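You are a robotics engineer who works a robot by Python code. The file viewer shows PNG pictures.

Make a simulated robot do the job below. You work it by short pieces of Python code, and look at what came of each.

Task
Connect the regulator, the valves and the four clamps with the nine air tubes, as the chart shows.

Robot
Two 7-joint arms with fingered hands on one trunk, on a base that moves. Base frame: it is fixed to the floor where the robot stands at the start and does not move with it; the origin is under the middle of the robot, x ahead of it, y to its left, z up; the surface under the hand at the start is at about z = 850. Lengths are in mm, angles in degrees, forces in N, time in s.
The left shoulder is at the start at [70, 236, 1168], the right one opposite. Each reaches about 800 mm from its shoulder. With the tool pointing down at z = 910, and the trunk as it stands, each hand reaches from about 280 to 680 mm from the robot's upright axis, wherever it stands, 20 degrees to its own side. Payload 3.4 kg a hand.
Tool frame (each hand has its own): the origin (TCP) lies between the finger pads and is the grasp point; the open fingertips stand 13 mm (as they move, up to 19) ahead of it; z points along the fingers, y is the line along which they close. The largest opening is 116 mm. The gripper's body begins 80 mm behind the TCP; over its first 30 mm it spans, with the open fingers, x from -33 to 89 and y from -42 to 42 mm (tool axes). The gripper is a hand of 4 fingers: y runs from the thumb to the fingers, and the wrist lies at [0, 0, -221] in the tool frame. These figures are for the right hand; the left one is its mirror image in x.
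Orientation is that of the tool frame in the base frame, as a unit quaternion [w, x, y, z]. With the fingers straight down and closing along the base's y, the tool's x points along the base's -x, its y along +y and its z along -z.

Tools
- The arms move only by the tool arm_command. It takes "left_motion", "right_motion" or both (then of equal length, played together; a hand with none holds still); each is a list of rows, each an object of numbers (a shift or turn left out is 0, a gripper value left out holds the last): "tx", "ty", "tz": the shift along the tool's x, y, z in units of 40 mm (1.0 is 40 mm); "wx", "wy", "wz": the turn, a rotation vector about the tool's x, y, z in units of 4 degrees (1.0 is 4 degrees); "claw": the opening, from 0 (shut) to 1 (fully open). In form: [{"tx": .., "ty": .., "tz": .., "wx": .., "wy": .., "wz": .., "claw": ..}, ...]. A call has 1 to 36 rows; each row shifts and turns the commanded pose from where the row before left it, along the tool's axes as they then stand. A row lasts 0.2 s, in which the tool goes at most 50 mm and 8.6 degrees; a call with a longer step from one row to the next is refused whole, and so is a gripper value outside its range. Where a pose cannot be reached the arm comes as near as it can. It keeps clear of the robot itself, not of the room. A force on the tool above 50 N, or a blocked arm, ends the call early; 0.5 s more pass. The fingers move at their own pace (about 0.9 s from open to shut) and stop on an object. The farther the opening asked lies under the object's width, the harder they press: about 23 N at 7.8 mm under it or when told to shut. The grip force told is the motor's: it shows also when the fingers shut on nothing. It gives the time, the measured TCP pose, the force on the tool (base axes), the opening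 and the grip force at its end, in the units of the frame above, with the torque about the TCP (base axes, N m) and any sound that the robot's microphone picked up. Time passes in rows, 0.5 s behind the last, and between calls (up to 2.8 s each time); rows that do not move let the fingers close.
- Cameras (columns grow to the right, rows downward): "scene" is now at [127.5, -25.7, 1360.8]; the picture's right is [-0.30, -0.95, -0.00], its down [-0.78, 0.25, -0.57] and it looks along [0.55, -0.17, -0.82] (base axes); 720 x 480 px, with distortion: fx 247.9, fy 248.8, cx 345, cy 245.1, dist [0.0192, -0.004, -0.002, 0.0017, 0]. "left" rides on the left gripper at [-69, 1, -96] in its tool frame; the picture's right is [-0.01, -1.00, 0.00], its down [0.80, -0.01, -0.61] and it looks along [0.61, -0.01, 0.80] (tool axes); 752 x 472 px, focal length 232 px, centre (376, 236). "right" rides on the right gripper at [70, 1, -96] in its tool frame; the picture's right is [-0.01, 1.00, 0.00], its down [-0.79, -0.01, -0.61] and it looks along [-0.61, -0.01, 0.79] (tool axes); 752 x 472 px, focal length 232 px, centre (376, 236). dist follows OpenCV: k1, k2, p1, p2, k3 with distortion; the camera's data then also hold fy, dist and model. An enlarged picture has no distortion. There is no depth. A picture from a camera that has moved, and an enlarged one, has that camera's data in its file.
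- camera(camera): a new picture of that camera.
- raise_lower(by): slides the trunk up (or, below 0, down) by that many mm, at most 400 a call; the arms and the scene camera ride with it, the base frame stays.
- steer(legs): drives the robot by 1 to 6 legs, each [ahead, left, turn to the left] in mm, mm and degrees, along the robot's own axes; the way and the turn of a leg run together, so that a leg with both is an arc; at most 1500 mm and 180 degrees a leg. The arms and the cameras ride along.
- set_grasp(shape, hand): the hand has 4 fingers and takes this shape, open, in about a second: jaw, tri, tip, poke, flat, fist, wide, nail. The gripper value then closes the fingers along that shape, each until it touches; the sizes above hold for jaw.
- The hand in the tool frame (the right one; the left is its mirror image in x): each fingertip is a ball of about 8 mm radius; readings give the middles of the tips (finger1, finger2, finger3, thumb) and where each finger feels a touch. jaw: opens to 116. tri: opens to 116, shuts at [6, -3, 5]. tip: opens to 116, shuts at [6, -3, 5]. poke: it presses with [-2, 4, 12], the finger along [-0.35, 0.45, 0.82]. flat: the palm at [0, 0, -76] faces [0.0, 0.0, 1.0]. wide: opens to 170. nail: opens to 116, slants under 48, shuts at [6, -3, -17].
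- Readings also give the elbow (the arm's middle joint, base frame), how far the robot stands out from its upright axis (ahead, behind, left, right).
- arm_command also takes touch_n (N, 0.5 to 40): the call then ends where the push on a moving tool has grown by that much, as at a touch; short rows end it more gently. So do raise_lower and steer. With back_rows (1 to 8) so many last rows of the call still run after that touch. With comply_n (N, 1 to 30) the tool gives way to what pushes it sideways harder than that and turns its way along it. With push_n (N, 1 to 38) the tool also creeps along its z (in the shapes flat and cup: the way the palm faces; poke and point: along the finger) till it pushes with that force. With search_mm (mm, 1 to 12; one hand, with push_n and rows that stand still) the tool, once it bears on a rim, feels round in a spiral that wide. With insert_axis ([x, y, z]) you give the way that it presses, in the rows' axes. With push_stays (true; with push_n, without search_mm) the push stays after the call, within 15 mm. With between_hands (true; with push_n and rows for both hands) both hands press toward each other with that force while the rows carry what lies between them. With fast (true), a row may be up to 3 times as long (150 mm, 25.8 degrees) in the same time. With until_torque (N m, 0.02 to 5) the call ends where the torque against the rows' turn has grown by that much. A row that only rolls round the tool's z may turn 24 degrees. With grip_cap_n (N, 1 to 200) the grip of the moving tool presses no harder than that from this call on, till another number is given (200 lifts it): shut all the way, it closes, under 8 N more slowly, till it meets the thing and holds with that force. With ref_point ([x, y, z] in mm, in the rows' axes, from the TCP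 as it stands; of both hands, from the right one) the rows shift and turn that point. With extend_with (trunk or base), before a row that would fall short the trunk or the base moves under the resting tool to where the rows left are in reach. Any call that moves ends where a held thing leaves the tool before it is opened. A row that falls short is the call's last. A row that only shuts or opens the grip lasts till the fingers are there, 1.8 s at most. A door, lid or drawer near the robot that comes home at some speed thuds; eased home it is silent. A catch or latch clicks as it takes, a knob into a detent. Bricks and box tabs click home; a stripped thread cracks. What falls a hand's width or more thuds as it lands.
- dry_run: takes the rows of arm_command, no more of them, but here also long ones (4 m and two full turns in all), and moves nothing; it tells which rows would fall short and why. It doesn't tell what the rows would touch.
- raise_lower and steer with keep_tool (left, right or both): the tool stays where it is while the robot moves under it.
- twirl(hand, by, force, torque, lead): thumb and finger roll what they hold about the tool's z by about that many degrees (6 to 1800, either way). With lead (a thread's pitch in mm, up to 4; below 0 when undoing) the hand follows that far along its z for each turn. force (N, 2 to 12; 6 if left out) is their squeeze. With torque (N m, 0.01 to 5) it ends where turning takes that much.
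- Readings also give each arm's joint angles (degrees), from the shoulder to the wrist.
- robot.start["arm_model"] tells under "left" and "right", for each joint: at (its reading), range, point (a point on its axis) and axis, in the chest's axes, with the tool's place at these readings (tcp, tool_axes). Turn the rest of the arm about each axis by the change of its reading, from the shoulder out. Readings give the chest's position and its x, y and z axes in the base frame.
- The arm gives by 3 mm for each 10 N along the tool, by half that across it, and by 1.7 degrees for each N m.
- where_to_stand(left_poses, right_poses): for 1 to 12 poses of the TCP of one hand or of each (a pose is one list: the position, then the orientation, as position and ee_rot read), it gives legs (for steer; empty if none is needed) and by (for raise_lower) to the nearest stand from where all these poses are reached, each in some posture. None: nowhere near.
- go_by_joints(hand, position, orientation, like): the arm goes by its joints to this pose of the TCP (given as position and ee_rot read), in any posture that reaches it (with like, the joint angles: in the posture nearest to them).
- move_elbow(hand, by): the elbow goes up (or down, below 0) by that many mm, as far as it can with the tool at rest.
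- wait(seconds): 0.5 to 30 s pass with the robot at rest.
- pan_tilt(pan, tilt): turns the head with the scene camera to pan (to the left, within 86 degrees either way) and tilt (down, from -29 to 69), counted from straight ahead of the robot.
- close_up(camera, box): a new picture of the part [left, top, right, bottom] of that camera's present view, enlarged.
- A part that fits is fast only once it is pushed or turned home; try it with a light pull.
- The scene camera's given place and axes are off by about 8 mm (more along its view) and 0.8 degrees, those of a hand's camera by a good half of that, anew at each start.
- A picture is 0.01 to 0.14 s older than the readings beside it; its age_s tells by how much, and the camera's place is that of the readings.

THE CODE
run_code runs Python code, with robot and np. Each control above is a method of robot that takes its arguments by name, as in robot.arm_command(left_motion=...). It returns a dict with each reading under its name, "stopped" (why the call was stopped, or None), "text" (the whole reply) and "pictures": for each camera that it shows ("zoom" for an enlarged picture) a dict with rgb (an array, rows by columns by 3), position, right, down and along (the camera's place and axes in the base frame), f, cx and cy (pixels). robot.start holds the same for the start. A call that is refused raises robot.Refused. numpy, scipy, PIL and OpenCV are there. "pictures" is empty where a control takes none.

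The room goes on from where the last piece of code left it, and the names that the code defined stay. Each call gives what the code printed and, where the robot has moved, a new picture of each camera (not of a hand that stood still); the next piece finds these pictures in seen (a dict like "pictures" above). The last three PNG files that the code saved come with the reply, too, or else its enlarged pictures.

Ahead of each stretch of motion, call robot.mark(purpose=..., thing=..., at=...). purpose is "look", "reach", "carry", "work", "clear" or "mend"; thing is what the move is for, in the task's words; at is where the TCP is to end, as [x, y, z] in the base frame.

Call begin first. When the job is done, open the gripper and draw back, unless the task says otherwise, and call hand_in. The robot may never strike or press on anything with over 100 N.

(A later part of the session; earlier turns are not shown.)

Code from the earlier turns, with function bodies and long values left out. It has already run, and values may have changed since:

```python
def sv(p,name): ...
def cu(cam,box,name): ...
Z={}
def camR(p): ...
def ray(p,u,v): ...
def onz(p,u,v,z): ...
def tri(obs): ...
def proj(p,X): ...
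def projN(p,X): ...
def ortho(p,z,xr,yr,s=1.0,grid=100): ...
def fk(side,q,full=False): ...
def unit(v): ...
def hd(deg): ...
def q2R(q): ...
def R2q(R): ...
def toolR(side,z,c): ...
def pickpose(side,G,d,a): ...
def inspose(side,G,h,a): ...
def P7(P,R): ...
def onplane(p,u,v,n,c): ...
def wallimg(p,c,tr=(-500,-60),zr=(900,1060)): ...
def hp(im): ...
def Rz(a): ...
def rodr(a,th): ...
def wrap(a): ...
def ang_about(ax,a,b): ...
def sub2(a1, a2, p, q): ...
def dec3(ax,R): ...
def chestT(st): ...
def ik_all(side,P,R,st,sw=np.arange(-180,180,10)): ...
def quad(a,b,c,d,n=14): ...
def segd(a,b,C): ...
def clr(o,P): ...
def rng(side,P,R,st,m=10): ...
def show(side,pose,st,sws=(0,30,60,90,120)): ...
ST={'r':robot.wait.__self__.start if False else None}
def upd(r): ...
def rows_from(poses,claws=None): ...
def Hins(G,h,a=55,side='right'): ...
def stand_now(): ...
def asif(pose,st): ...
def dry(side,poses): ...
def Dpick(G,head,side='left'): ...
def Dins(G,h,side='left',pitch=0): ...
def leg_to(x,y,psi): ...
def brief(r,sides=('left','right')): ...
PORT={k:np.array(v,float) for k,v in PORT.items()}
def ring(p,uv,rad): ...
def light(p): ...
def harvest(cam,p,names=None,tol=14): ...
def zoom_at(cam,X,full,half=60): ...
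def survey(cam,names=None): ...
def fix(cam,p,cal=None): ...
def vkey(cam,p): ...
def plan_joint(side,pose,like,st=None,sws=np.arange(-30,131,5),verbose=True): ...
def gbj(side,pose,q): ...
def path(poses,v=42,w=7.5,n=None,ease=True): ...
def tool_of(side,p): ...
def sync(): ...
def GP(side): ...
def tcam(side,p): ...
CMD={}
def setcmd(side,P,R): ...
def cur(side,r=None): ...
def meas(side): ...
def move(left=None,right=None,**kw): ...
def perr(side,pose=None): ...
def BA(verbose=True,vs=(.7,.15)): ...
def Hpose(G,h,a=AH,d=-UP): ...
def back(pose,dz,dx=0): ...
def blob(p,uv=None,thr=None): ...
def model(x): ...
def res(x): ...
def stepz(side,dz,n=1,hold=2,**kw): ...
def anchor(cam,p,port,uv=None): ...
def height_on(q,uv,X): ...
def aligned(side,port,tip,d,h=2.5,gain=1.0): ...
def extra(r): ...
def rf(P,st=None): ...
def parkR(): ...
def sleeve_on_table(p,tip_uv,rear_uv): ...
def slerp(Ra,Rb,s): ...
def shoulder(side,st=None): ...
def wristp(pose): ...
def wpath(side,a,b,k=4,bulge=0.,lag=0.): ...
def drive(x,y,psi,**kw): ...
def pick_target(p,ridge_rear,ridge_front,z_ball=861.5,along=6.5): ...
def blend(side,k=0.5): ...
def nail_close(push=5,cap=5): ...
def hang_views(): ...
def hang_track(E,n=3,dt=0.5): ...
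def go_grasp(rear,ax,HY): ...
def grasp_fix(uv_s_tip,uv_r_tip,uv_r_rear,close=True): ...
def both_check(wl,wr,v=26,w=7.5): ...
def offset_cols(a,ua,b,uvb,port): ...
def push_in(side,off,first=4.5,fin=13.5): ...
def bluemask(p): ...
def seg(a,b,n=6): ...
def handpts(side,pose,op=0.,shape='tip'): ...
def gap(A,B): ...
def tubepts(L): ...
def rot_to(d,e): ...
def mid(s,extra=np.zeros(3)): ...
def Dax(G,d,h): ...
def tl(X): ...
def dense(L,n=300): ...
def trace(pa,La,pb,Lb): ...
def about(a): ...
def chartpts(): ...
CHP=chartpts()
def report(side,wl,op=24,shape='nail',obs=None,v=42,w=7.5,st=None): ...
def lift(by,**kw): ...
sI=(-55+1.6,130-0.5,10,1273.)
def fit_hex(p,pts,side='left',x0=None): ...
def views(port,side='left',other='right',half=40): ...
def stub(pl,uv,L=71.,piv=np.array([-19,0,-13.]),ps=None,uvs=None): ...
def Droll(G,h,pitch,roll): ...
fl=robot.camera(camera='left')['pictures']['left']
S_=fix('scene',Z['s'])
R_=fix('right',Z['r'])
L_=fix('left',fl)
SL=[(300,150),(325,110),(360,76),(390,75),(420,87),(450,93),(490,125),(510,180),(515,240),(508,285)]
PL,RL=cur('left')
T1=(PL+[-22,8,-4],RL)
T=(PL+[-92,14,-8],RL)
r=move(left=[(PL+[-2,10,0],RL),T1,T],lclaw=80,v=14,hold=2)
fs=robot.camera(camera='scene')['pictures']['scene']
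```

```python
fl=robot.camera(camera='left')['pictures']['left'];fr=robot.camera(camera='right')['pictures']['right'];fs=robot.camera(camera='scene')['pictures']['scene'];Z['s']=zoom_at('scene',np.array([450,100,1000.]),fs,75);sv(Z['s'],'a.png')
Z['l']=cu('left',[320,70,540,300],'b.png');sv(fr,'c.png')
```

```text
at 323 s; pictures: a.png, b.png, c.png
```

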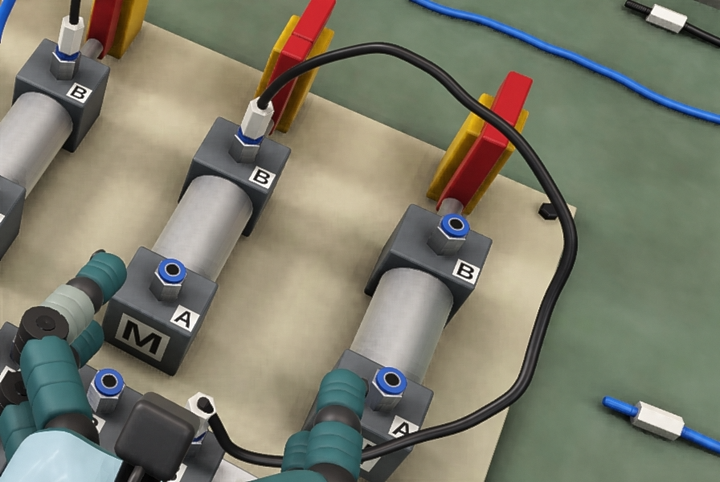

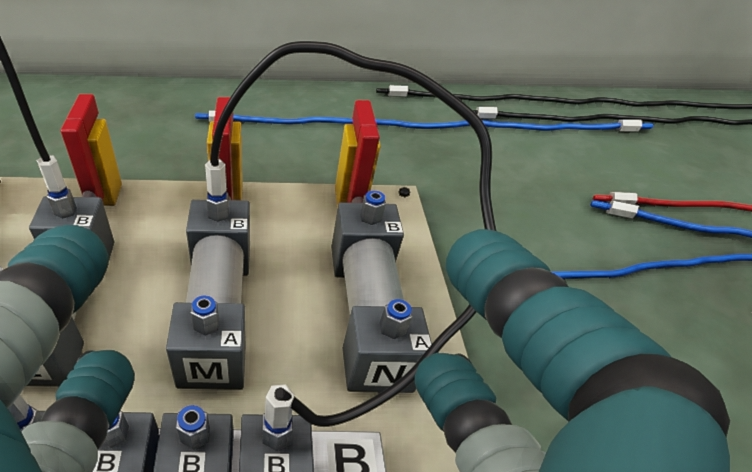

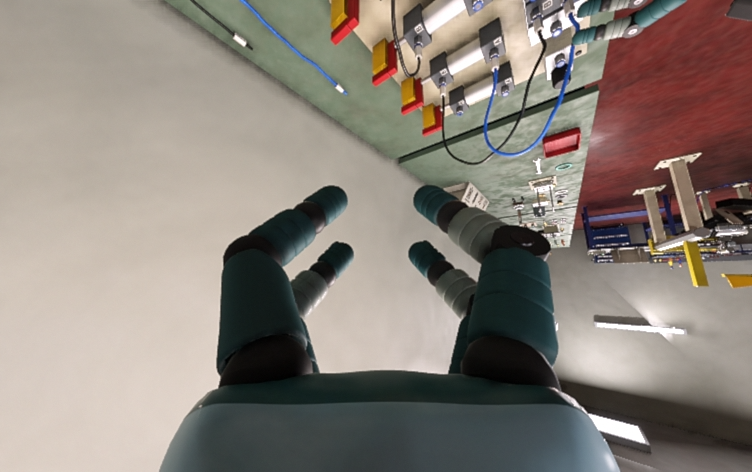

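```python
def trace2(pa,La,pb,Lb,n=26,m=160):
    A,B=dense(La,n),dense(Lb,m);X=np.zeros((n,m,3));E=np.zeros((n,m))
    for i in range(n):
        for j in range(m): X[i,j],e=tri([(pa,*A[i]),(pb,*B[j])]);E[i,j]=e[0]
    C=np.full((n,m),1e9);C[0,0]=0;bk=np.zeros((n,m),int)
    for i in range(1,n):
        for j in range(m):
            c=C[i-1,:j+1]+0.002*np.sum((X[i-1,:j+1]-X[i,j])**2,1);k_=int(c.argmin());C[i,j]=c[k_]+E[i,j]**2;bk[i,j]=k_
    j=m-1;out=[]
    for i in range(n-1,-1,-1): out.append(X[i,j]);j=bk[i,j]
    return np.array(out[::-1])
a4=trace2(fix('scene',Z['s']),[(203,403),(228,447),(250,459),(300,461),(370,452),(420,435),(470,420),(520,392),(545,315),(570,255),(560,200),(515,135),(475,105),(435,68),(385,47),(345,50),(290,72),(262,103)],
  fix('left',Z['l']),[(282,394),(305,416),(325,421),(360,411),(405,382),(440,342),(472,310),(488,260),(486,180),(484,135),(460,108),(425,80),(380,64),(320,48),(290,48),(255,72),(225,110),(214,165)])
print(a4.round(),np.linalg.norm(np.diff(a4,axis=0),axis=1).sum())
```

```text
[[ 361.  144.  955.]
 [ 360.  130.  933.]
 [ 362.  113.  920.]
 [ 368.   96.  920.]
 [ 371.   82.  932.]
 [ 382.   66.  931.]
 [ 393.   52.  935.]
 [ 402.   39.  941.]
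 [ 415.   24.  941.]
 [ 434.   10.  938.]
 [ 444.    6.  951.]
 [ 456.    8.  965.]
 [ 466.   10.  981.]
 [ 480.   10.  992.]
 [ 488.   16. 1008.]
 [ 504.   24. 1013.]
 [ 511.   37. 1020.]
 [ 523.   50. 1023.]
 [ 528.   66. 1027.]
 [ 538.   82. 1028.]
 [ 546.   98. 1029.]
 [ 548.  115. 1029.]
 [ 555.  131. 1016.]
 [ 554.  145. 1002.]
 [ 560.  157.  977.]
 [ 563.  164.  946.]] 498.1312849103906
at 323 s; pictures: none, as the robot has not moved
```

```python
ARCH={'1B':np.array([PORT['1B']+[0,0,25],[380,277,985],[396,281,1016],[419,293,1055],[443,306,1091],[470,308,1115],[510,305,1125],[555,295,1080],[572,285,1000],PORT['LB']+[0,0,25]]),
      '1A':np.array([PORT['1A']+[0,0,25],[344,286,1003],[355,291,1042],[372,292,1086],[410,296,1135],[446,304,1148],[490,298,1110],[495,295,1040],[465,297,980],PORT['LA']+[0,0,25]]),'4B':a4[::2]}
def archpts(keys=None):
    X=np.vstack([tubepts(list(v))[0] for k_,v in ARCH.items() if keys is None or k_ in keys]);return X,np.full(len(X),3.)
def armpts(side,pose,E,S,op=24,shape='nail'):
    H=handpts(side,pose,op,shape);W=wristp(pose);return np.vstack([H[0],seg(W,E,7),seg(E,S,6)]),np.r_[H[1],[48]*6+[58],[58]*6]
def sweep(x,y,psi,poses=None,n=12):
    b0=np.array(ST['r']['robot x, y, heading']);lg=leg_to(x,y,psi);out={}
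    for side in ('left','right'):
        pose=(poses or {}).get(side,cur(side));S=shoulder(side)
        E=np.array(ST['r'][side+'_elbow']) if side not in (poses or {}) else min(ik_all(side,*pose,stand_now(),np.arange(-30,100,10)),key=lambda o:np.abs(o[1]-np.array(ST['r'][side+'_joint angles'])).sum())[2]
        A,rad=armpts(side,pose,E,S,24 if side=='left' else 34,'nail' if side=='left' else 'tip');gc=[];ga=[]
        for s in np.linspace(0,1,n):
            th=np.radians(lg[2]*s)+1e-9;V=np.array([[np.sin(th),-(1-np.cos(th))],[1-np.cos(th),np.sin(th)]])/th;d=Rz(b0[2])[:2,:2]@V@(np.array(lg[:2])*s)
            B=(A-np.r_[b0[:2],0])@Rz(lg[2]*s).T+np.r_[b0[:2]+d,0];gc.append(gap((B,rad),CHP));ga.append(gap((B,rad),archpts()))
        print(side,'chart',np.round(min(gc)),'loops',np.round(min(ga)),'lowest',(A[:,2]-rad).min().round())
Gb=np.array([813,156,856.]);preB=Dpick(Gb+[0,0,135],80);sP=(100,-60,-35,1235.)
print(np.linalg.norm(wristp(Dpick(Gb+[0,0,5],80))-shoulder('left',sP)));show('left',Dpick(Gb+[0,0,5],80),sP,(30,60,90))
TLt=Dins([425,160,1185],-5,pitch=15);print(np.linalg.norm(wristp(TLt)-shoulder('left')));sweep(100,-60,-35,{'left':TLt})
report('left',[TLt],op=60,obs=archpts())
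fs=robot.camera(camera='scene')['pictures']['scene'];Z['t1']=zoom_at('scene',Gb,fs,25);sv(Z['t1'],'a.png')
```

```text
546.5527656017146
    30 [ 33.  40.   6.  50.  28. -93.  -3.] E [ 506.  162. 1075.] clr 161
    60 [ 36.  53. -23.  50.  56. -85.   6.] E [ 514.  198. 1109.] clr 195
    90 [ 53.  62. -65.  50.  82. -74.  10.] E [ 528.  212. 1155.] clr 241
    90 [  53.   62.  -65.   50.  -98.   74. -170.] E [ 528.  212. 1155.] clr 241
326.1970035748904
left chart 61.0 loops -16.0 lowest 1028.0
right chart 210.0 loops 336.0 lowest 1219.0
[ 321.  153. 1052.] chart 344.0 wrist 291.0 low 1029.0 74.0
[ 334.  154. 1068.] chart 345.0 wrist 289.0 low 1045.0 69.0
[ 360.  155. 1098.] chart 346.0 wrist 289.0 low 1075.0 62.0
[ 385.  156. 1127.] chart 347.0 wrist 294.0 low 1104.0 58.0
[ 410.  157. 1156.] chart 348.0 wrist 304.0 low 1133.0 59.0
[ 435.  158. 1186.] chart 350.0 wrist 318.0 low 1163.0 63.0
[ 447.  158. 1199.] chart 352.0 wrist 326.0 low 1176.0 70.0
at 323 s; pictures: a.png
```

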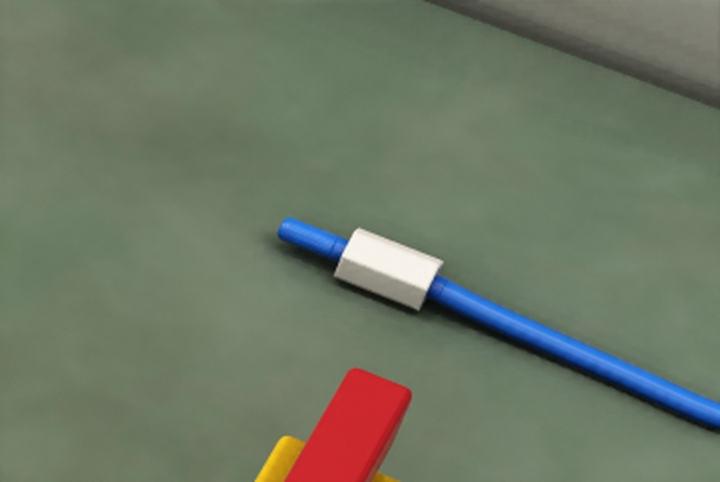

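```python
rr,dd_,head=sleeve_on_table(fix('scene',Z['t1']),(283,227),(430,285));Gb=rr+6.5*dd_;print(Gb,head)
show('left',TLt,stand_now(),(-20,0,20,40))
for stn in ((100,-60,-35),(95,-90,-38),(95,-110,-42)):
    print(stn,np.linalg.norm(wristp(Dpick(Gb+[0,0,5],head))-shoulder('left',stn+(1235.,))).round())
    for T_ in (TLt,Dins([425,110,1185],-12,pitch=15),Dins([400,110,1180],-12,pitch=5)): sweep(*stn,{'left':T_})
```

```text
tip [810.25 178.35 856.  ] rear [805.26 140.54 856.  ] len 38.1 head 82.5
[806.12 147.06 856.  ] 82.47907136352495
    0 [ 14. -15. -46. 123. -33. -74. 110.] E [  73.  303. 1030.] clr 116
    0 [ 14. -15. -46. 123. 147.  74. -70.] E [  73.  303. 1030.] clr 116
    20 [ 28.  -3. -52. 123. -26. -82. 125.] E [ 124.  367. 1044.] clr 130
    20 [ 28.  -3. -52. 123. 155.  82. -55.] E [ 124.  367. 1044.] clr 130
    40 [ 43.   7. -61. 123. -16. -88. 140.] E [ 171.  422. 1086.] clr 172
(100, -60, -35) 540.0
left chart 61.0 loops -16.0 lowest 1028.0
right chart 210.0 loops 336.0 lowest 1219.0
left chart 58.0 loops -15.0 lowest 1061.0
right chart 210.0 loops 336.0 lowest 1219.0
left chart 53.0 loops 12.0 lowest 990.0
right chart 210.0 loops 336.0 lowest 1219.0
(95, -90, -38) 541.0
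left chart 61.0 loops -11.0 lowest 1028.0
right chart 210.0 loops 336.0 lowest 1219.0
left chart 58.0 loops -13.0 lowest 1061.0
right chart 210.0 loops 336.0 lowest 1219.0
left chart 53.0 loops 22.0 lowest 990.0
right chart 210.0 loops 336.0 lowest 1219.0
(95, -110, -42) 538.0
left chart 39.0 loops -13.0 lowest 1028.0
right chart 210.0 loops 336.0 lowest 1219.0
left chart 38.0 loops -9.0 lowest 1061.0
right chart 210.0 loops 336.0 lowest 1219.0
left chart 52.0 loops 19.0 lowest 990.0
right chart 210.0 loops 336.0 lowest 1219.0
at 323 s; pictures: none, as the robot has not moved
```

```python
preB=Dpick(Gb+[0,0,135],head);TLt=Dins([400,110,1180],-12,pitch=5)
robot.mark(purpose='reach',thing='blue tube for valve 4 A to clamp M A',at=[float(v) for v in preB[0]])
r=move(left=[Dins([335,140,1100],-9,pitch=11),TLt],lclaw=23);brief(r,['left'])
sweep(95,-110,-42)
```

```text
t 324.7 stopped: None | base [-52.2, 131.9, 9.6] chest z 1273.8
  left [420.5, 104.8, 1198.0] F [0.9, -0.4, -0.2] w 22.8 gf 0.2 q [ 23.  -1. -60. 124. -35. -70. 130.] E [ 101.  368. 1027.]
  > left joints allow a turn about the tool's z of: [360.0, -30.0]
left chart 52.0 loops 28.0 lowest 969.0
right chart 210.0 loops 336.0 lowest 1216.0
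at 325 s; pictures: scene, left
```

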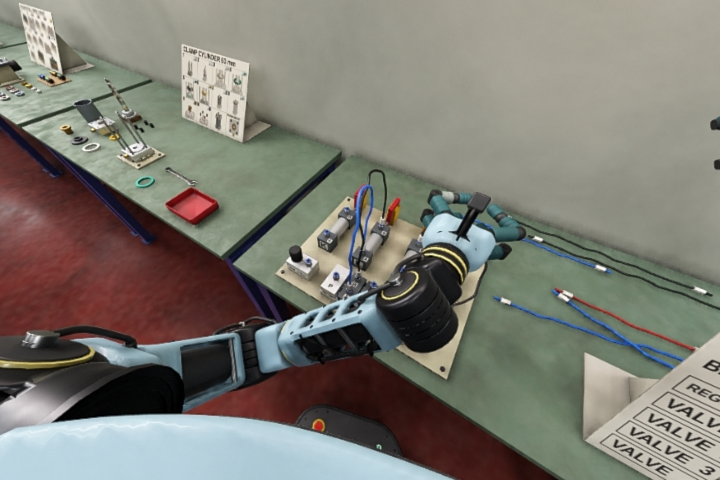

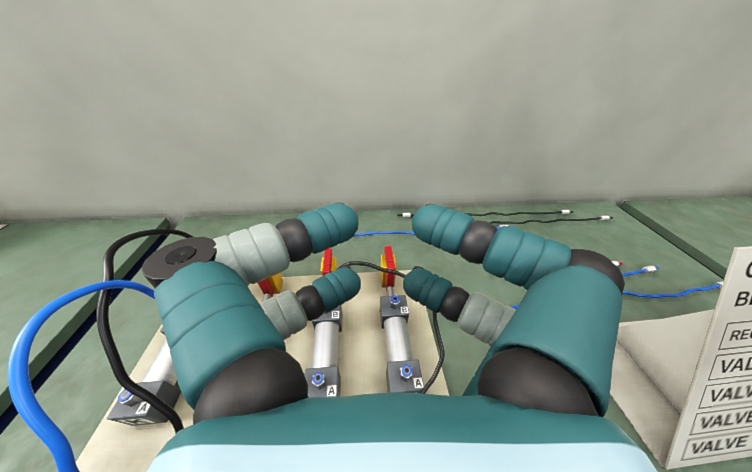

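```python
r=drive(95,-110,-42);brief(r)
fs=robot.camera(camera='scene')['pictures']['scene'];Z['t1']=zoom_at('scene',Gb,fs,25);sv(Z['t1'],'a.png')
PL,RL=cur('left');print(np.linalg.norm(wristp(Dpick(Gb+[0,0,5],head))-shoulder('left')))
w2=Dins([600,-290,1150],-45,pitch=22);w3=(np.array([745,-110,1060.]),slerp(w2[1],preB[1],0.55))
wl=[w2,w3,preB];report('left',wl,obs=archpts());move(left=wl,dryonly=True)
```

```text
t 327.8 stopped: None | base [94.9, -108.1, -41.5] chest z 1274.0
  left [371.9, -493.9, 1197.9] F [-0.6, 0.0, -0.2] w 22.9 gf 0.2 q [ 23.  -1. -60. 124. -35. -70. 130.] E [ 377.  -77. 1026.]
  right [238.5, -615.8, 1352.0] F [-0.5, -0.2, -0.2] w 33.1 gf 0.1 q [ 88.  75. -38. 112. 106. -94. -83.] E [-112. -586. 1293.]
550.9162044369876
[ 371. -492. 1198.] chart 52.0 wrist 323.0 low 1162.0 375.0
[ 391. -481. 1197.] chart 54.0 wrist 313.0 low 1166.0 363.0
[ 427. -460. 1196.] chart 53.0 wrist 296.0 low 1170.0 343.0
[ 462. -438. 1193.] chart 52.0 wrist 281.0 low 1168.0 322.0
[ 496. -414. 1188.] chart 54.0 wrist 269.0 low 1164.0 303.0
[ 529. -389. 1183.] chart 65.0 wrist 259.0 low 1160.0 284.0
[ 560. -362. 1176.] chart 75.0 wrist 253.0 low 1154.0 267.0
[ 590. -334. 1169.] chart 91.0 wrist 249.0 low 1147.0 251.0
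[ 618. -304. 1161.] chart 113.0 wrist 248.0 low 1140.0 237.0
[ 643. -276. 1150.] chart 142.0 wrist 257.0 low 1131.0 229.0
[ 667. -246. 1135.] chart 165.0 wrist 275.0 low 1118.0 221.0
[ 689. -215. 1117.] chart 192.0 wrist 299.0 low 1102.0 217.0
[ 709. -183. 1099.] chart 224.0 wrist 326.0 low 1086.0 217.0
[ 727. -151. 1080.] chart 252.0 wrist 353.0 low 1070.0 219.0
[ 742. -117. 1063.] chart 281.0 wrist 380.0 low 1056.0 205.0
[ 756.  -81. 1048.] chart 312.0 wrist 404.0 low 1043.0 192.0
[ 768.  -44. 1033.] chart 345.0 wrist 428.0 low 1030.0 182.0
[ 779.   -6. 1019.] chart 379.0 wrist 450.0 low 1019.0 174.0
[ 788.   32. 1005.] chart 414.0 wrist 471.0 low 1007.0 171.0
[796.  71. 992.] chart 442.0 wrist 491.0 low 996.0 171.0
[802. 110. 979.] chart 466.0 wrist 509.0 low 986.0 174.0
[804. 128. 974.] chart 477.0 wrist 516.0 low 982.0 174.0
21 rows; every row is in reach
left fingertips at the last pose, as now bent (base frame): [[820.0, 107.0, 989.0], [825.0, 145.0, 989.0], [786.0, 150.0, 989.0], [781.0, 113.0, 990.0]]
at 328 s; pictures: scene, right, left, a.png
```

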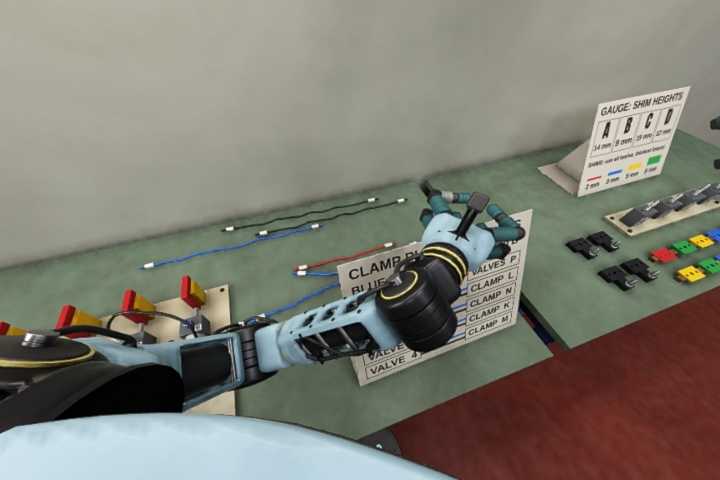

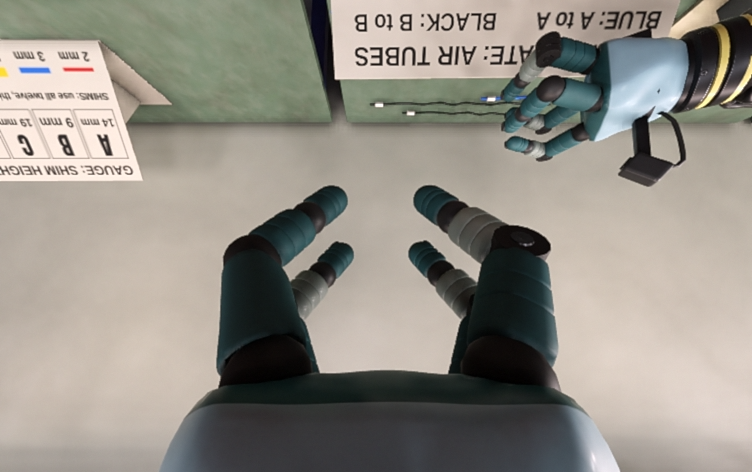

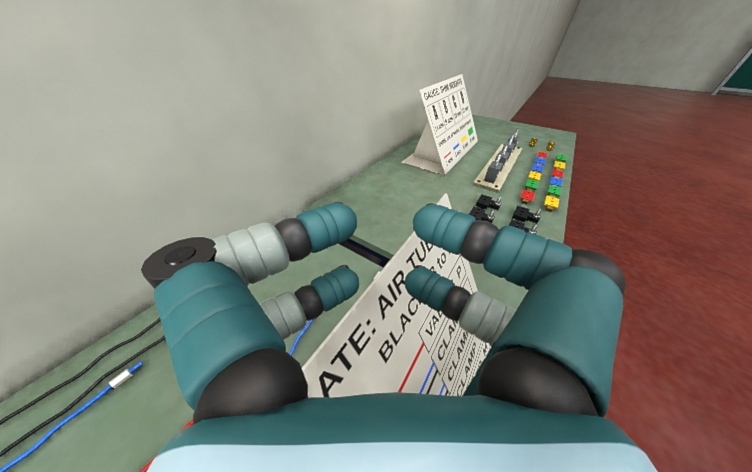

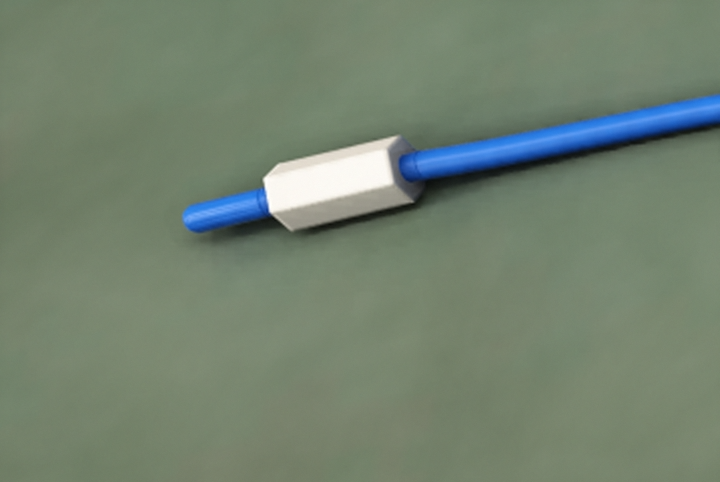

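```python
rr,dd_,head2=sleeve_on_table(fix('scene',Z['t1']),(188,219),(408,167));Gb=0.5*(Gb+rr+6.5*dd_);head=0.5*(head+head2);preB=Dpick(Gb+[0,0,135],head)
w2=Dins([610,-300,1150],-45,pitch=20);w3=(np.array([750,-110,1060.]),slerp(w2[1],preB[1],0.55))
r=move(left=[w2,w3,preB],hold=1);brief(r,['left']);perr('left')
Z['p']=cu('left',[339,155,419,205],'a.png')
```

```text
tip [811.46 179.16 856.  ] rear [806.19 140.11 856.  ] len 39.4 head 82.3
t 333.7 stopped: None | base [94.9, -108.1, -41.5] chest z 1274.8
  left [803.7, 130.3, 972.2] F [0.1, 0.3, 0.4] w 23.0 gf 0.0 q [  3.  74.   5.  66.  72. -90.  10.] E [ 505.  196. 1201.]
  > left joints allow a turn about the tool's z of: [180.0, -170.0]
  err left [-0.4  2.  -1.5] [-0.1  0.2  0.1]
at 334 s; pictures: scene, right, left, a.png
```

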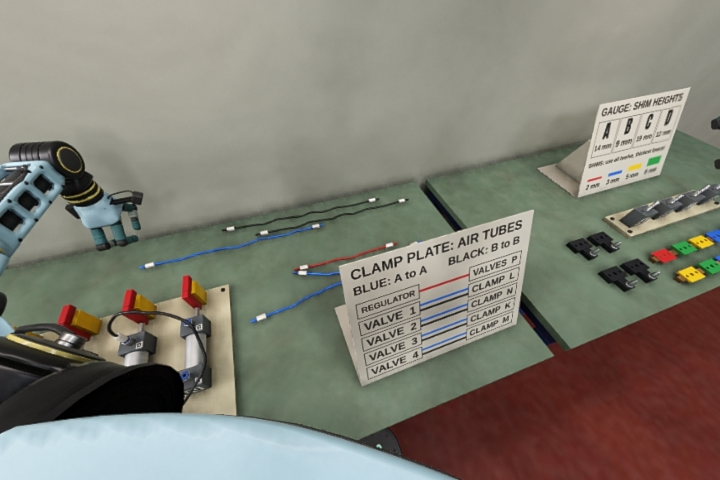

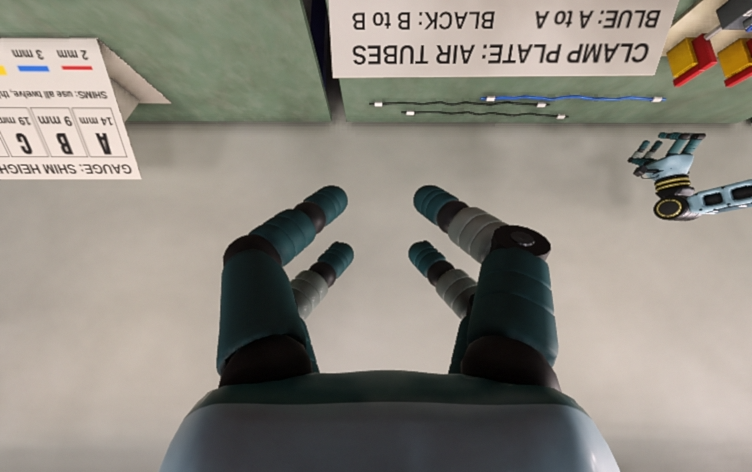

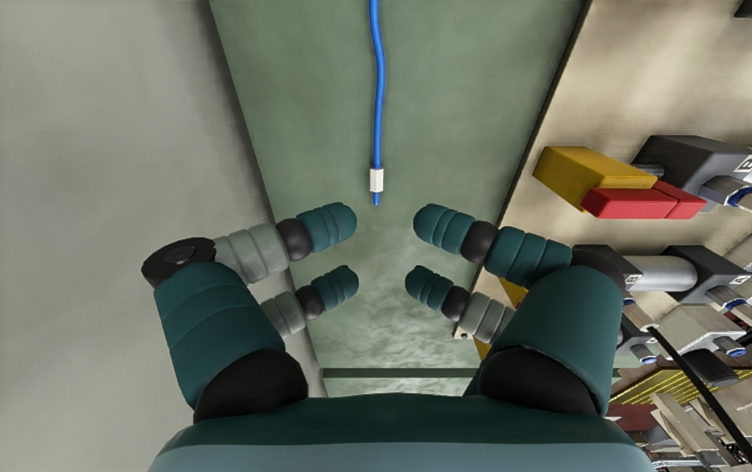

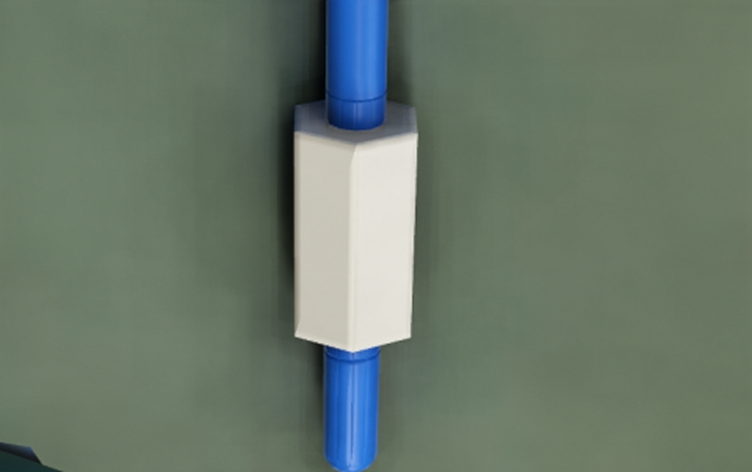

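```python
T=pick_target(Z['p'],(355,143),(353,351),along=9.0);print(T[0])
robot.mark(purpose='reach',thing='blue tube for valve 4 A to clamp M A',at=[float(v) for v in T[0]])
r=move(left=[(T[0]+[0,0,22],T[1]),T],lclaw=20,v=28,hold=1);brief(r,['left']);perr('left')
Z['p']=cu('left',[296,180,456,320],'a.png')
```

```text
sleeve len 22.4 pinch in tool [ 19.94   2.25 109.95] yaw -0.5
[806.62 128.93 844.95]
t 335.7 stopped: None | base [94.9, -108.1, -41.5] chest z 1274.8
  left [807.5, 129.4, 843.1] F [0.0, -0.1, -0.3] w 19.6 gf 0.0 q [ 17.  59.  -8.  46.  61. -78.   1.] E [ 514.  149. 1146.]
  > left joints allow a turn about the tool's z of: [170.0, -180.0]
  err left [ 0.9  0.5 -1.9] [ 0.   0.2 -0.2]
at 336 s; pictures: scene, left, a.png
```

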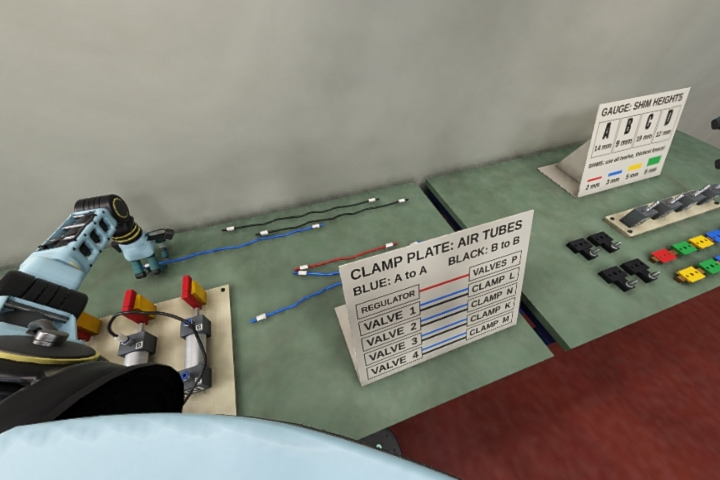

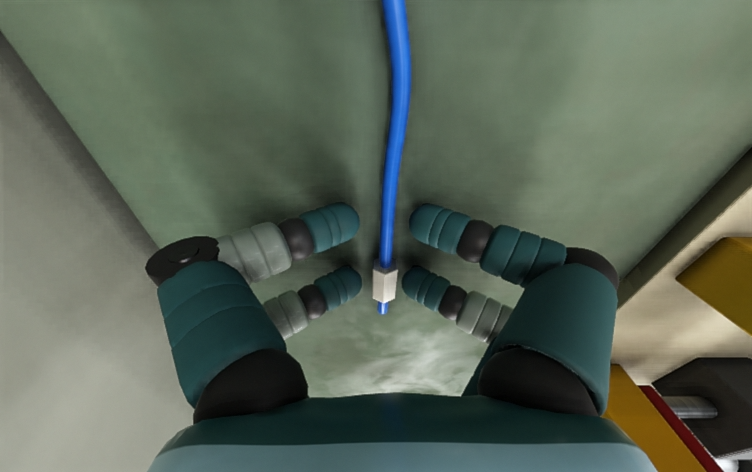

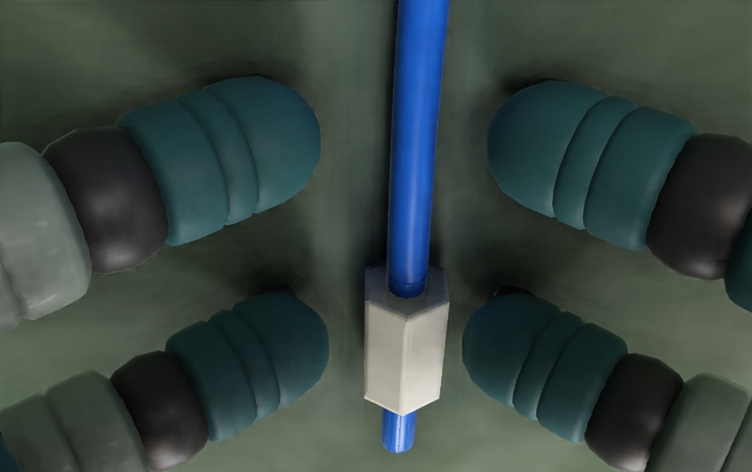

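```python
blend('left');P,R=cur('left')
def padz(r):
    P,R=meas('left');return np.round([(P+R@np.array(f))[2]-850 for f in r['left_fingertips']],1)
r=upd(robot.arm_command(left_motion=[{"ty":-1.3/40,"tz":1.5/40}]+[{"tz":0}]*3,push_n=5));print(r['left_position'],r['left_mean force'],padz(r),r['left_fingertips'],r.get('left_touch'))
Z['p']=cu('left',[296,180,456,320],'a.png')
r=upd(robot.arm_command(left_motion=[{"tz":0}]*4,push_n=14));print(r['left_position'],r['left_mean force'],padz(r),r['left_fingertips'],r.get('left_touch'))
Z['p2']=cu('left',[296,180,456,320],'b.png')
```

```text
[805.5, 129.3, 841.7] [0.88, 0.7, 4.75] [ 9.5  9.8 10.1  9.8] [[-19.2, 17.7, -17.8], [19.6, 18.7, -18.2], [19.1, -17.7, -18.4], [-19.3, -18.2, -18.0]] [[-17.5, 16.6, -9.1], [19.2, 15.9, -9.0], [20.0, -15.4, -9.0], [-18.3, -16.5, -8.7]]
[805.5, 129.2, 841.8] [0.53, 0.67, 11.62] [ 9.7  9.9 10.1  9.9] [[-19.2, 17.7, -17.8], [19.6, 18.7, -18.2], [19.1, -17.7, -18.4], [-19.3, -18.2, -18.0]] [[-17.8, 15.6, -9.2], [19.5, 14.8, -8.1], [18.0, -16.0, -8.8], [-17.7, -16.0, -8.9]]
at 338 s; pictures: scene, a.png, b.png
```

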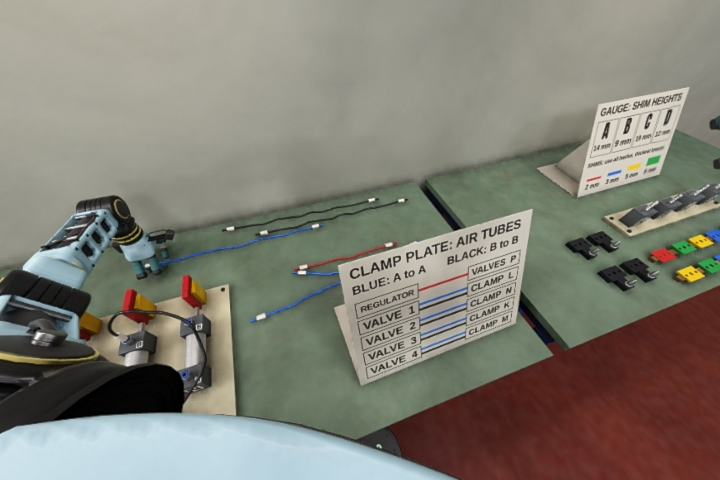

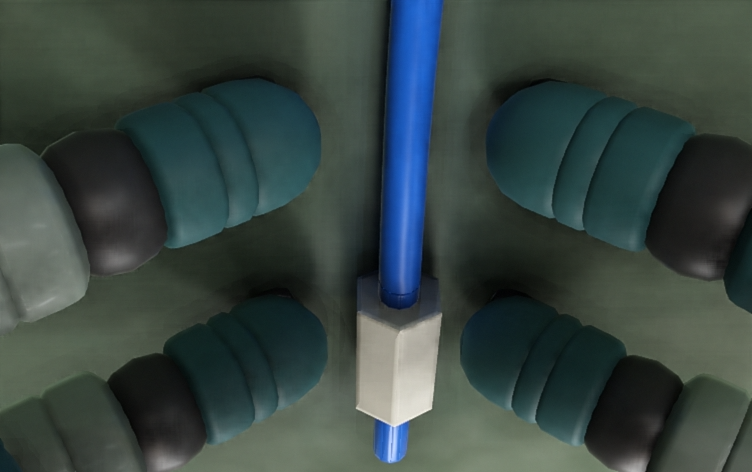

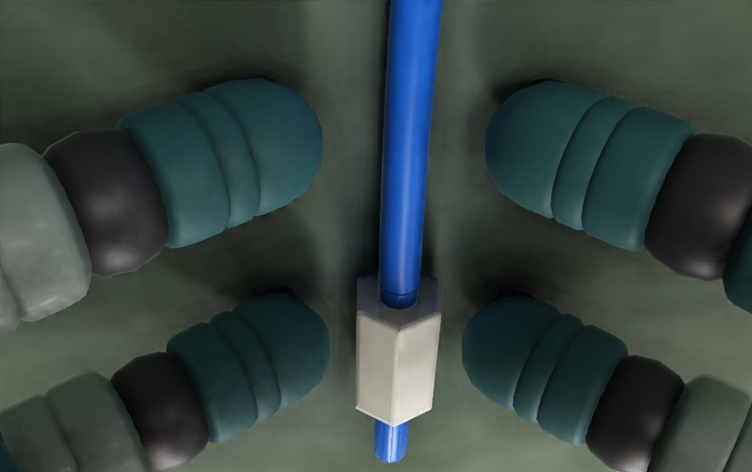

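```python
r=upd(robot.arm_command(left_motion=[{"tz":-2.0/40},{"claw":0.0}]+[{"tz":0}]*3,push_n=5,grip_cap_n=5));print(' shut',r['left_position'],r['left_mean force'],r['left_grip_force'],r['left_fingertips'],r.get('left_touch'))
Z['p']=cu('left',[296,180,456,320],'a.png')
r=upd(robot.arm_command(left_motion=[{"tz":-0.2}]*3));print(' lift',r['left_position'],r['left_grip_force'],r['left_fingertips'],r.get('left_touch'))
CMD['left']=(np.r_[0.5*(P+meas('left')[0])[:2],meas('left')[0][2]],R)
Z['p2']=cu('left',[296,180,456,320],'b.png')
```

```text
shut [805.2, 129.1, 841.9] [-0.26, 0.14, 5.66] 5.2 [[-18.8, 8.2, -17.8], [19.1, 11.7, -18.3], [18.8, -11.8, -17.8], [-17.8, -7.9, -17.3]] [[-16.4, 5.0, -8.9], [18.1, 7.0, -15.3], [19.2, -7.1, -15.3], [-17.1, -4.4, -9.0]]
 lift [805.7, 128.8, 863.2] 4.4 [[-18.8, 8.2, -17.8], [19.1, 11.7, -18.3], [18.8, -11.8, -17.8], [-17.8, -7.9, -17.3]] [None, [18.6, 6.6, -14.8], [19.9, -6.8, -14.9], None]
at 342 s; pictures: scene, left, a.png, b.png
```

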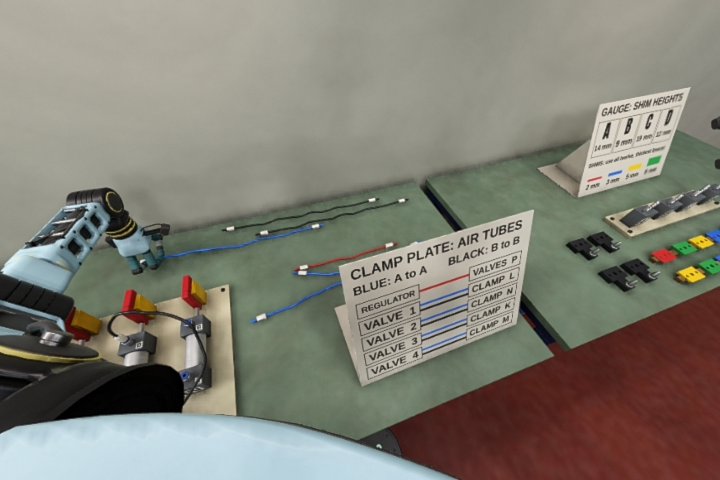

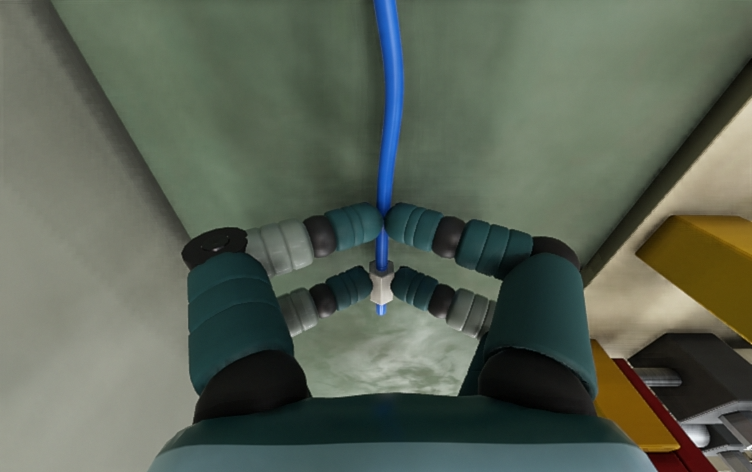

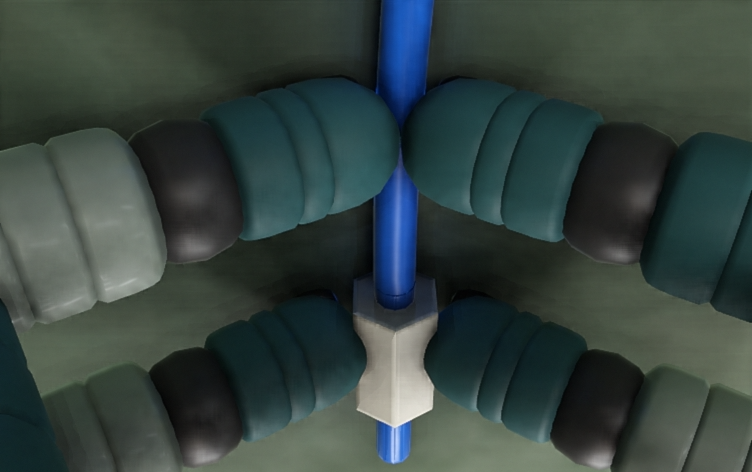

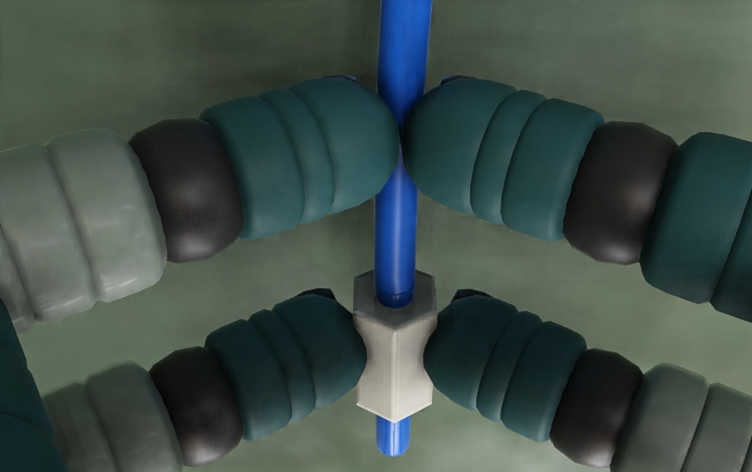

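```python
carry=asif(Dins([450,205,1540],-19,pitch=10),sI)
wl=[Dins([797,70,1020],-95,pitch=55),Dins([700,-215,1250],-80,pitch=20),carry]
print(carry[0],[np.linalg.norm(wristp(p)-shoulder('left')).round() for p in wl]);move(left=wl,v=32,w=6,dryonly=True)
print(min(gap(handpts('left',p,10,'nail'),handpts('right',cur('right'),34)) for p in path([cur('left')]+wl,32,6)))
robot.mark(purpose='carry',thing='blue tube for valve 4 A to clamp M A',at=[float(v) for v in carry[0]])
r=move(left=wl,v=32,w=6);brief(r);print(r['left_fingertips'])
Z['p']=cu('left',[356,250,406,320],'a.png');sweep(-55,130,10)
```

```text
[ 477.85 -475.84 1558.11] [np.float64(526.0), np.float64(371.0), np.float64(446.0)]
33 rows; every row is in reach
left fingertips at the last pose, as now bent (base frame): [[481.0, -459.0, 1581.0], [482.0, -450.0, 1543.0], [459.0, -458.0, 1543.0], [466.0, -464.0, 1581.0]]
235.69985144575816
t 349.6 stopped: None | base [94.9, -108.1, -41.5] chest z 1275.9
  left [478.2, -474.2, 1559.8] F [-1.1, 0.3, 0.0] w 1.7 gf 5.4 q [102.  11. -38.  92.  45. -85. 126.] E [ 526. -128. 1355.]
  right [238.4, -614.1, 1352.2] F [-0.1, -0.4, 0.7] w 33.1 gf 0.0 q [ 88.  76. -38. 112. 106. -94. -83.] E [-113. -583. 1295.]
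  > left_touch: [-, [18.0, 6.9, -14.8], [18.1, -5.3, -15.5], -]
  > left joints allow a turn about the tool's z of: [310.0, -70.0]
[[-18.8, 8.2, -17.8], [19.1, 11.4, -17.9], [19.4, -10.0, -17.7], [-18.1, -7.1, -16.7]]
left chart 226.0 loops 153.0 lowest 1218.0
right chart 209.0 loops 335.0 lowest 1218.0
at 350 s; pictures: scene, left, a.png
```

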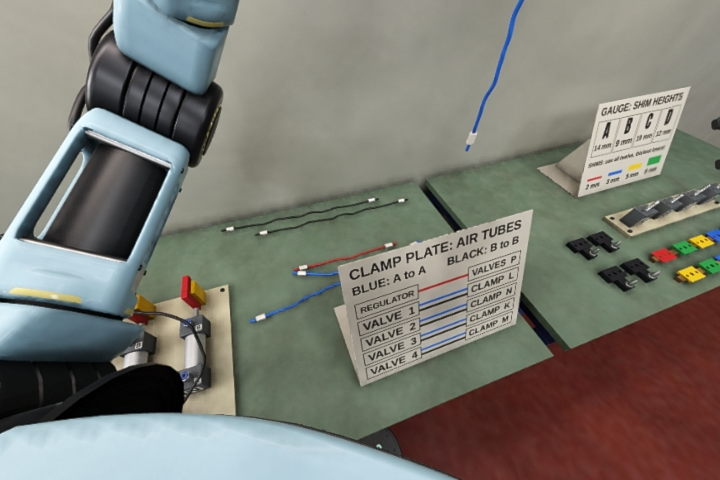

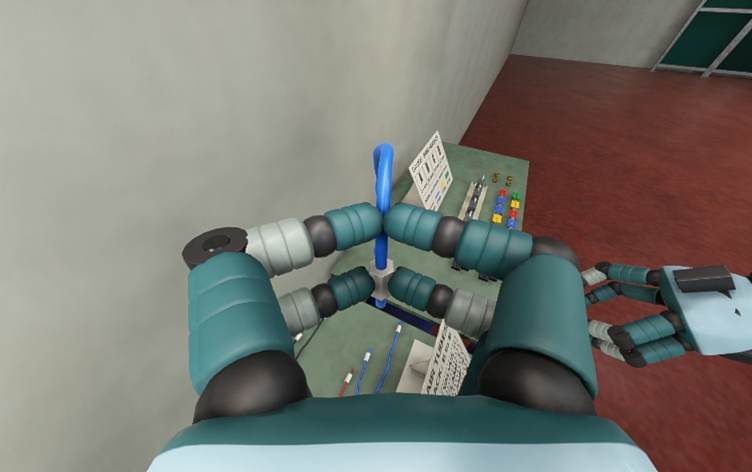

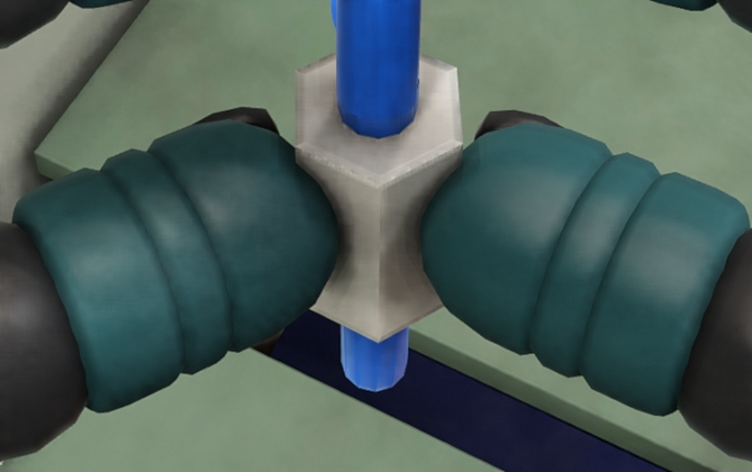

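```python
r=drive(-55,130,10);brief(r)
P,R=cur('left');G=P+R@GP('left');E=G+132*unit(np.r_[R[:2,2],0])-[0,0,352];print(G,E)
HY=44;preR=Hpose(E-85*hd(HY)+[0,0,45],HY)
robot.mark(purpose='reach',thing='free end of the blue tube for clamp M A',at=[float(v) for v in preR[0]])
r=move(right=[preR],rclaw=34,v=30);brief(r,['right'])
upd(robot.wait(seconds=3));hang_track(E,n=3,dt=0.6)
```

```text
t 355.1 stopped: None | base [-53.0, 127.9, 9.5] chest z 1274.7
  left [469.3, 200.2, 1560.7] F [0.4, 0.2, -1.2] w 1.7 gf 4.7 q [102.  11. -38.  92.  45. -85. 126.] E [ 227.  450. 1357.]
  right [431.4, -73.6, 1352.4] F [0.2, 0.1, 0.3] w 33.1 gf 0.2 q [ 88.  76. -38. 112. 106. -94. -83.] E [ 184. -332. 1296.]
  > left_touch: [-, [18.0, 6.4, -15.3], [18.1, -4.5, -14.7], -]
[ 450.1   206.92 1545.  ] [ 574.68  163.27 1193.  ]
t 358.3 stopped: None | base [-53.0, 127.9, 9.5] chest z 1273.4
  right [519.1, 111.3, 1253.7] F [0.0, 0.1, 0.1] w 33.1 gf 0.0 q [ 84.  45. -57. 106.  77. -81. -68.] E [ 293. -230. 1269.]
  > left_touch: [-, [18.6, 6.4, -14.6], [18.4, -5.2, -15.4], -]
  > right joints allow a turn about the tool's z of: [260.0, -100.0]
361.4 [397. 195.]
362.0 [397. 196.]
362.6 [397. 197.]
at 363 s; pictures: scene, right, left, a.png, b.png
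```

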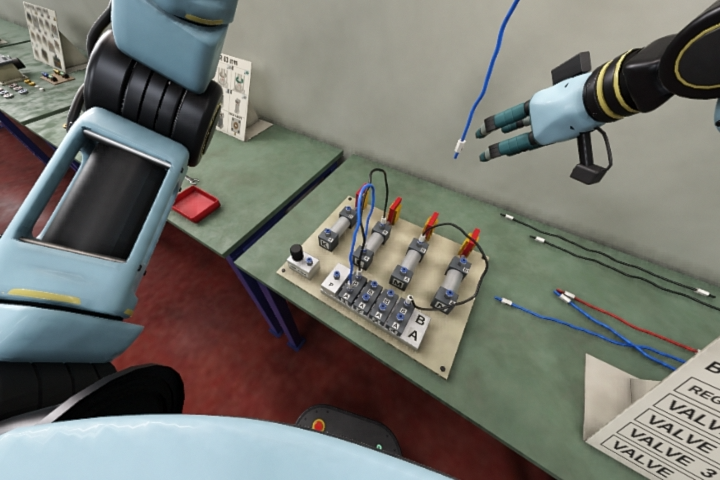

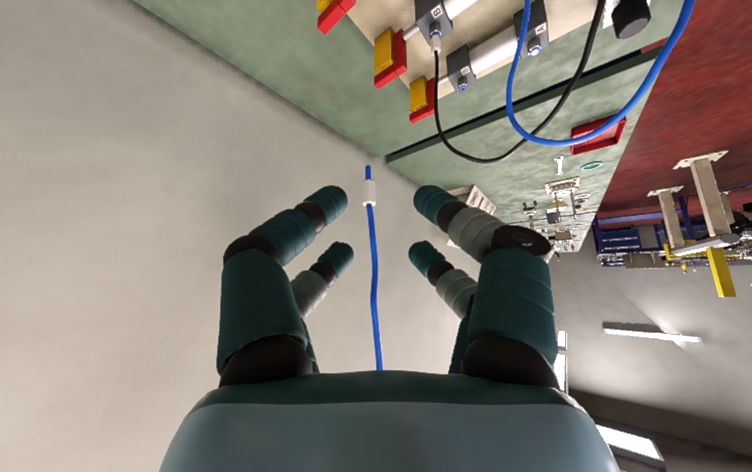

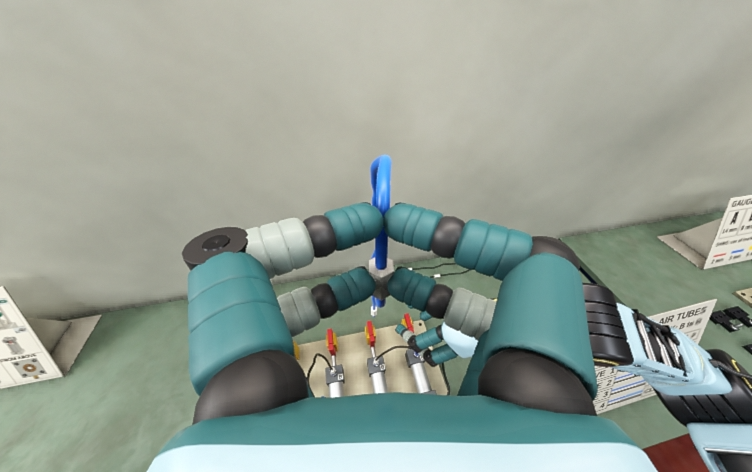

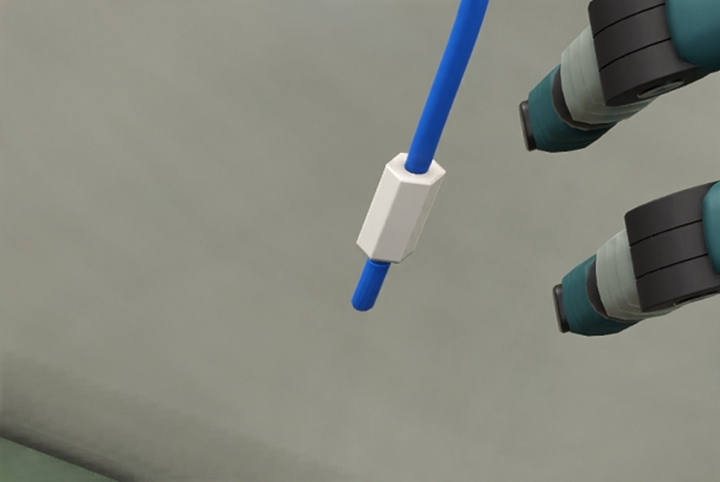

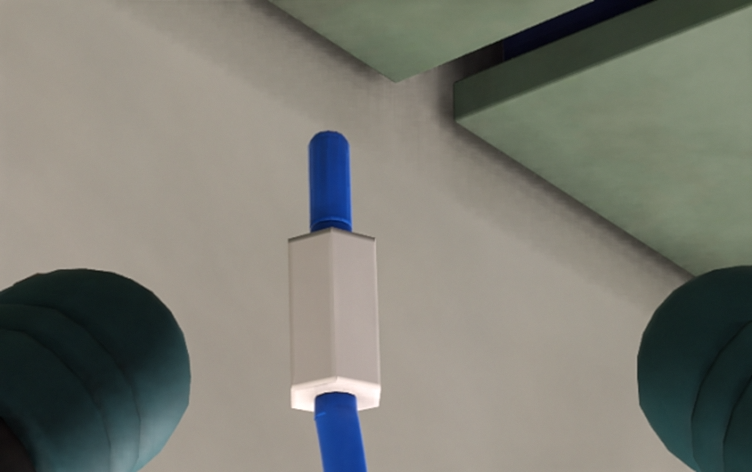

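```python
a,b=fix('scene',Z['h1']),fix('right',Z['h2'])
tip,e=tri([(a,362,305),(b,328,137)]);rear,e2=tri([(a,416,169),(b,336,397)]);ax=unit(tip-rear);print(tip,e,rear,e2,ax,np.linalg.norm(tip-rear))
robot.mark(purpose='reach',thing='free end of the blue tube for clamp M A',at=[float(v) for v in Hpose(rear+7.5*ax,HY)[0]])
go_grasp(rear,ax,HY)
```

```text
[ 586.97  162.59 1168.94] [0.38, 0.38] [ 585.66  163.04 1207.51] [0.2, 0.2] [ 0.03 -0.01 -1.  ] 38.59481644808285
t 364.6 stopped: None | base [-53.0, 127.9, 9.4] chest z 1273.4
  right [593.3, 167.3, 1215.9] F [-0.1, 0.2, -0.5] w 33.1 gf 0.0 q [ 84.  30. -62.  84.  70. -74. -75.] E [ 321. -165. 1264.]
  > left_touch: [-, [18.1, 6.2, -15.0], [17.9, -4.7, -15.5], -]
  > right joints allow a turn about the tool's z of: [280.0, -100.0]
  err right [-1.4 -1.9 -0.6] [-0.2  0.   0.3]
at 365 s; pictures: scene, right, a.png, b.png
```

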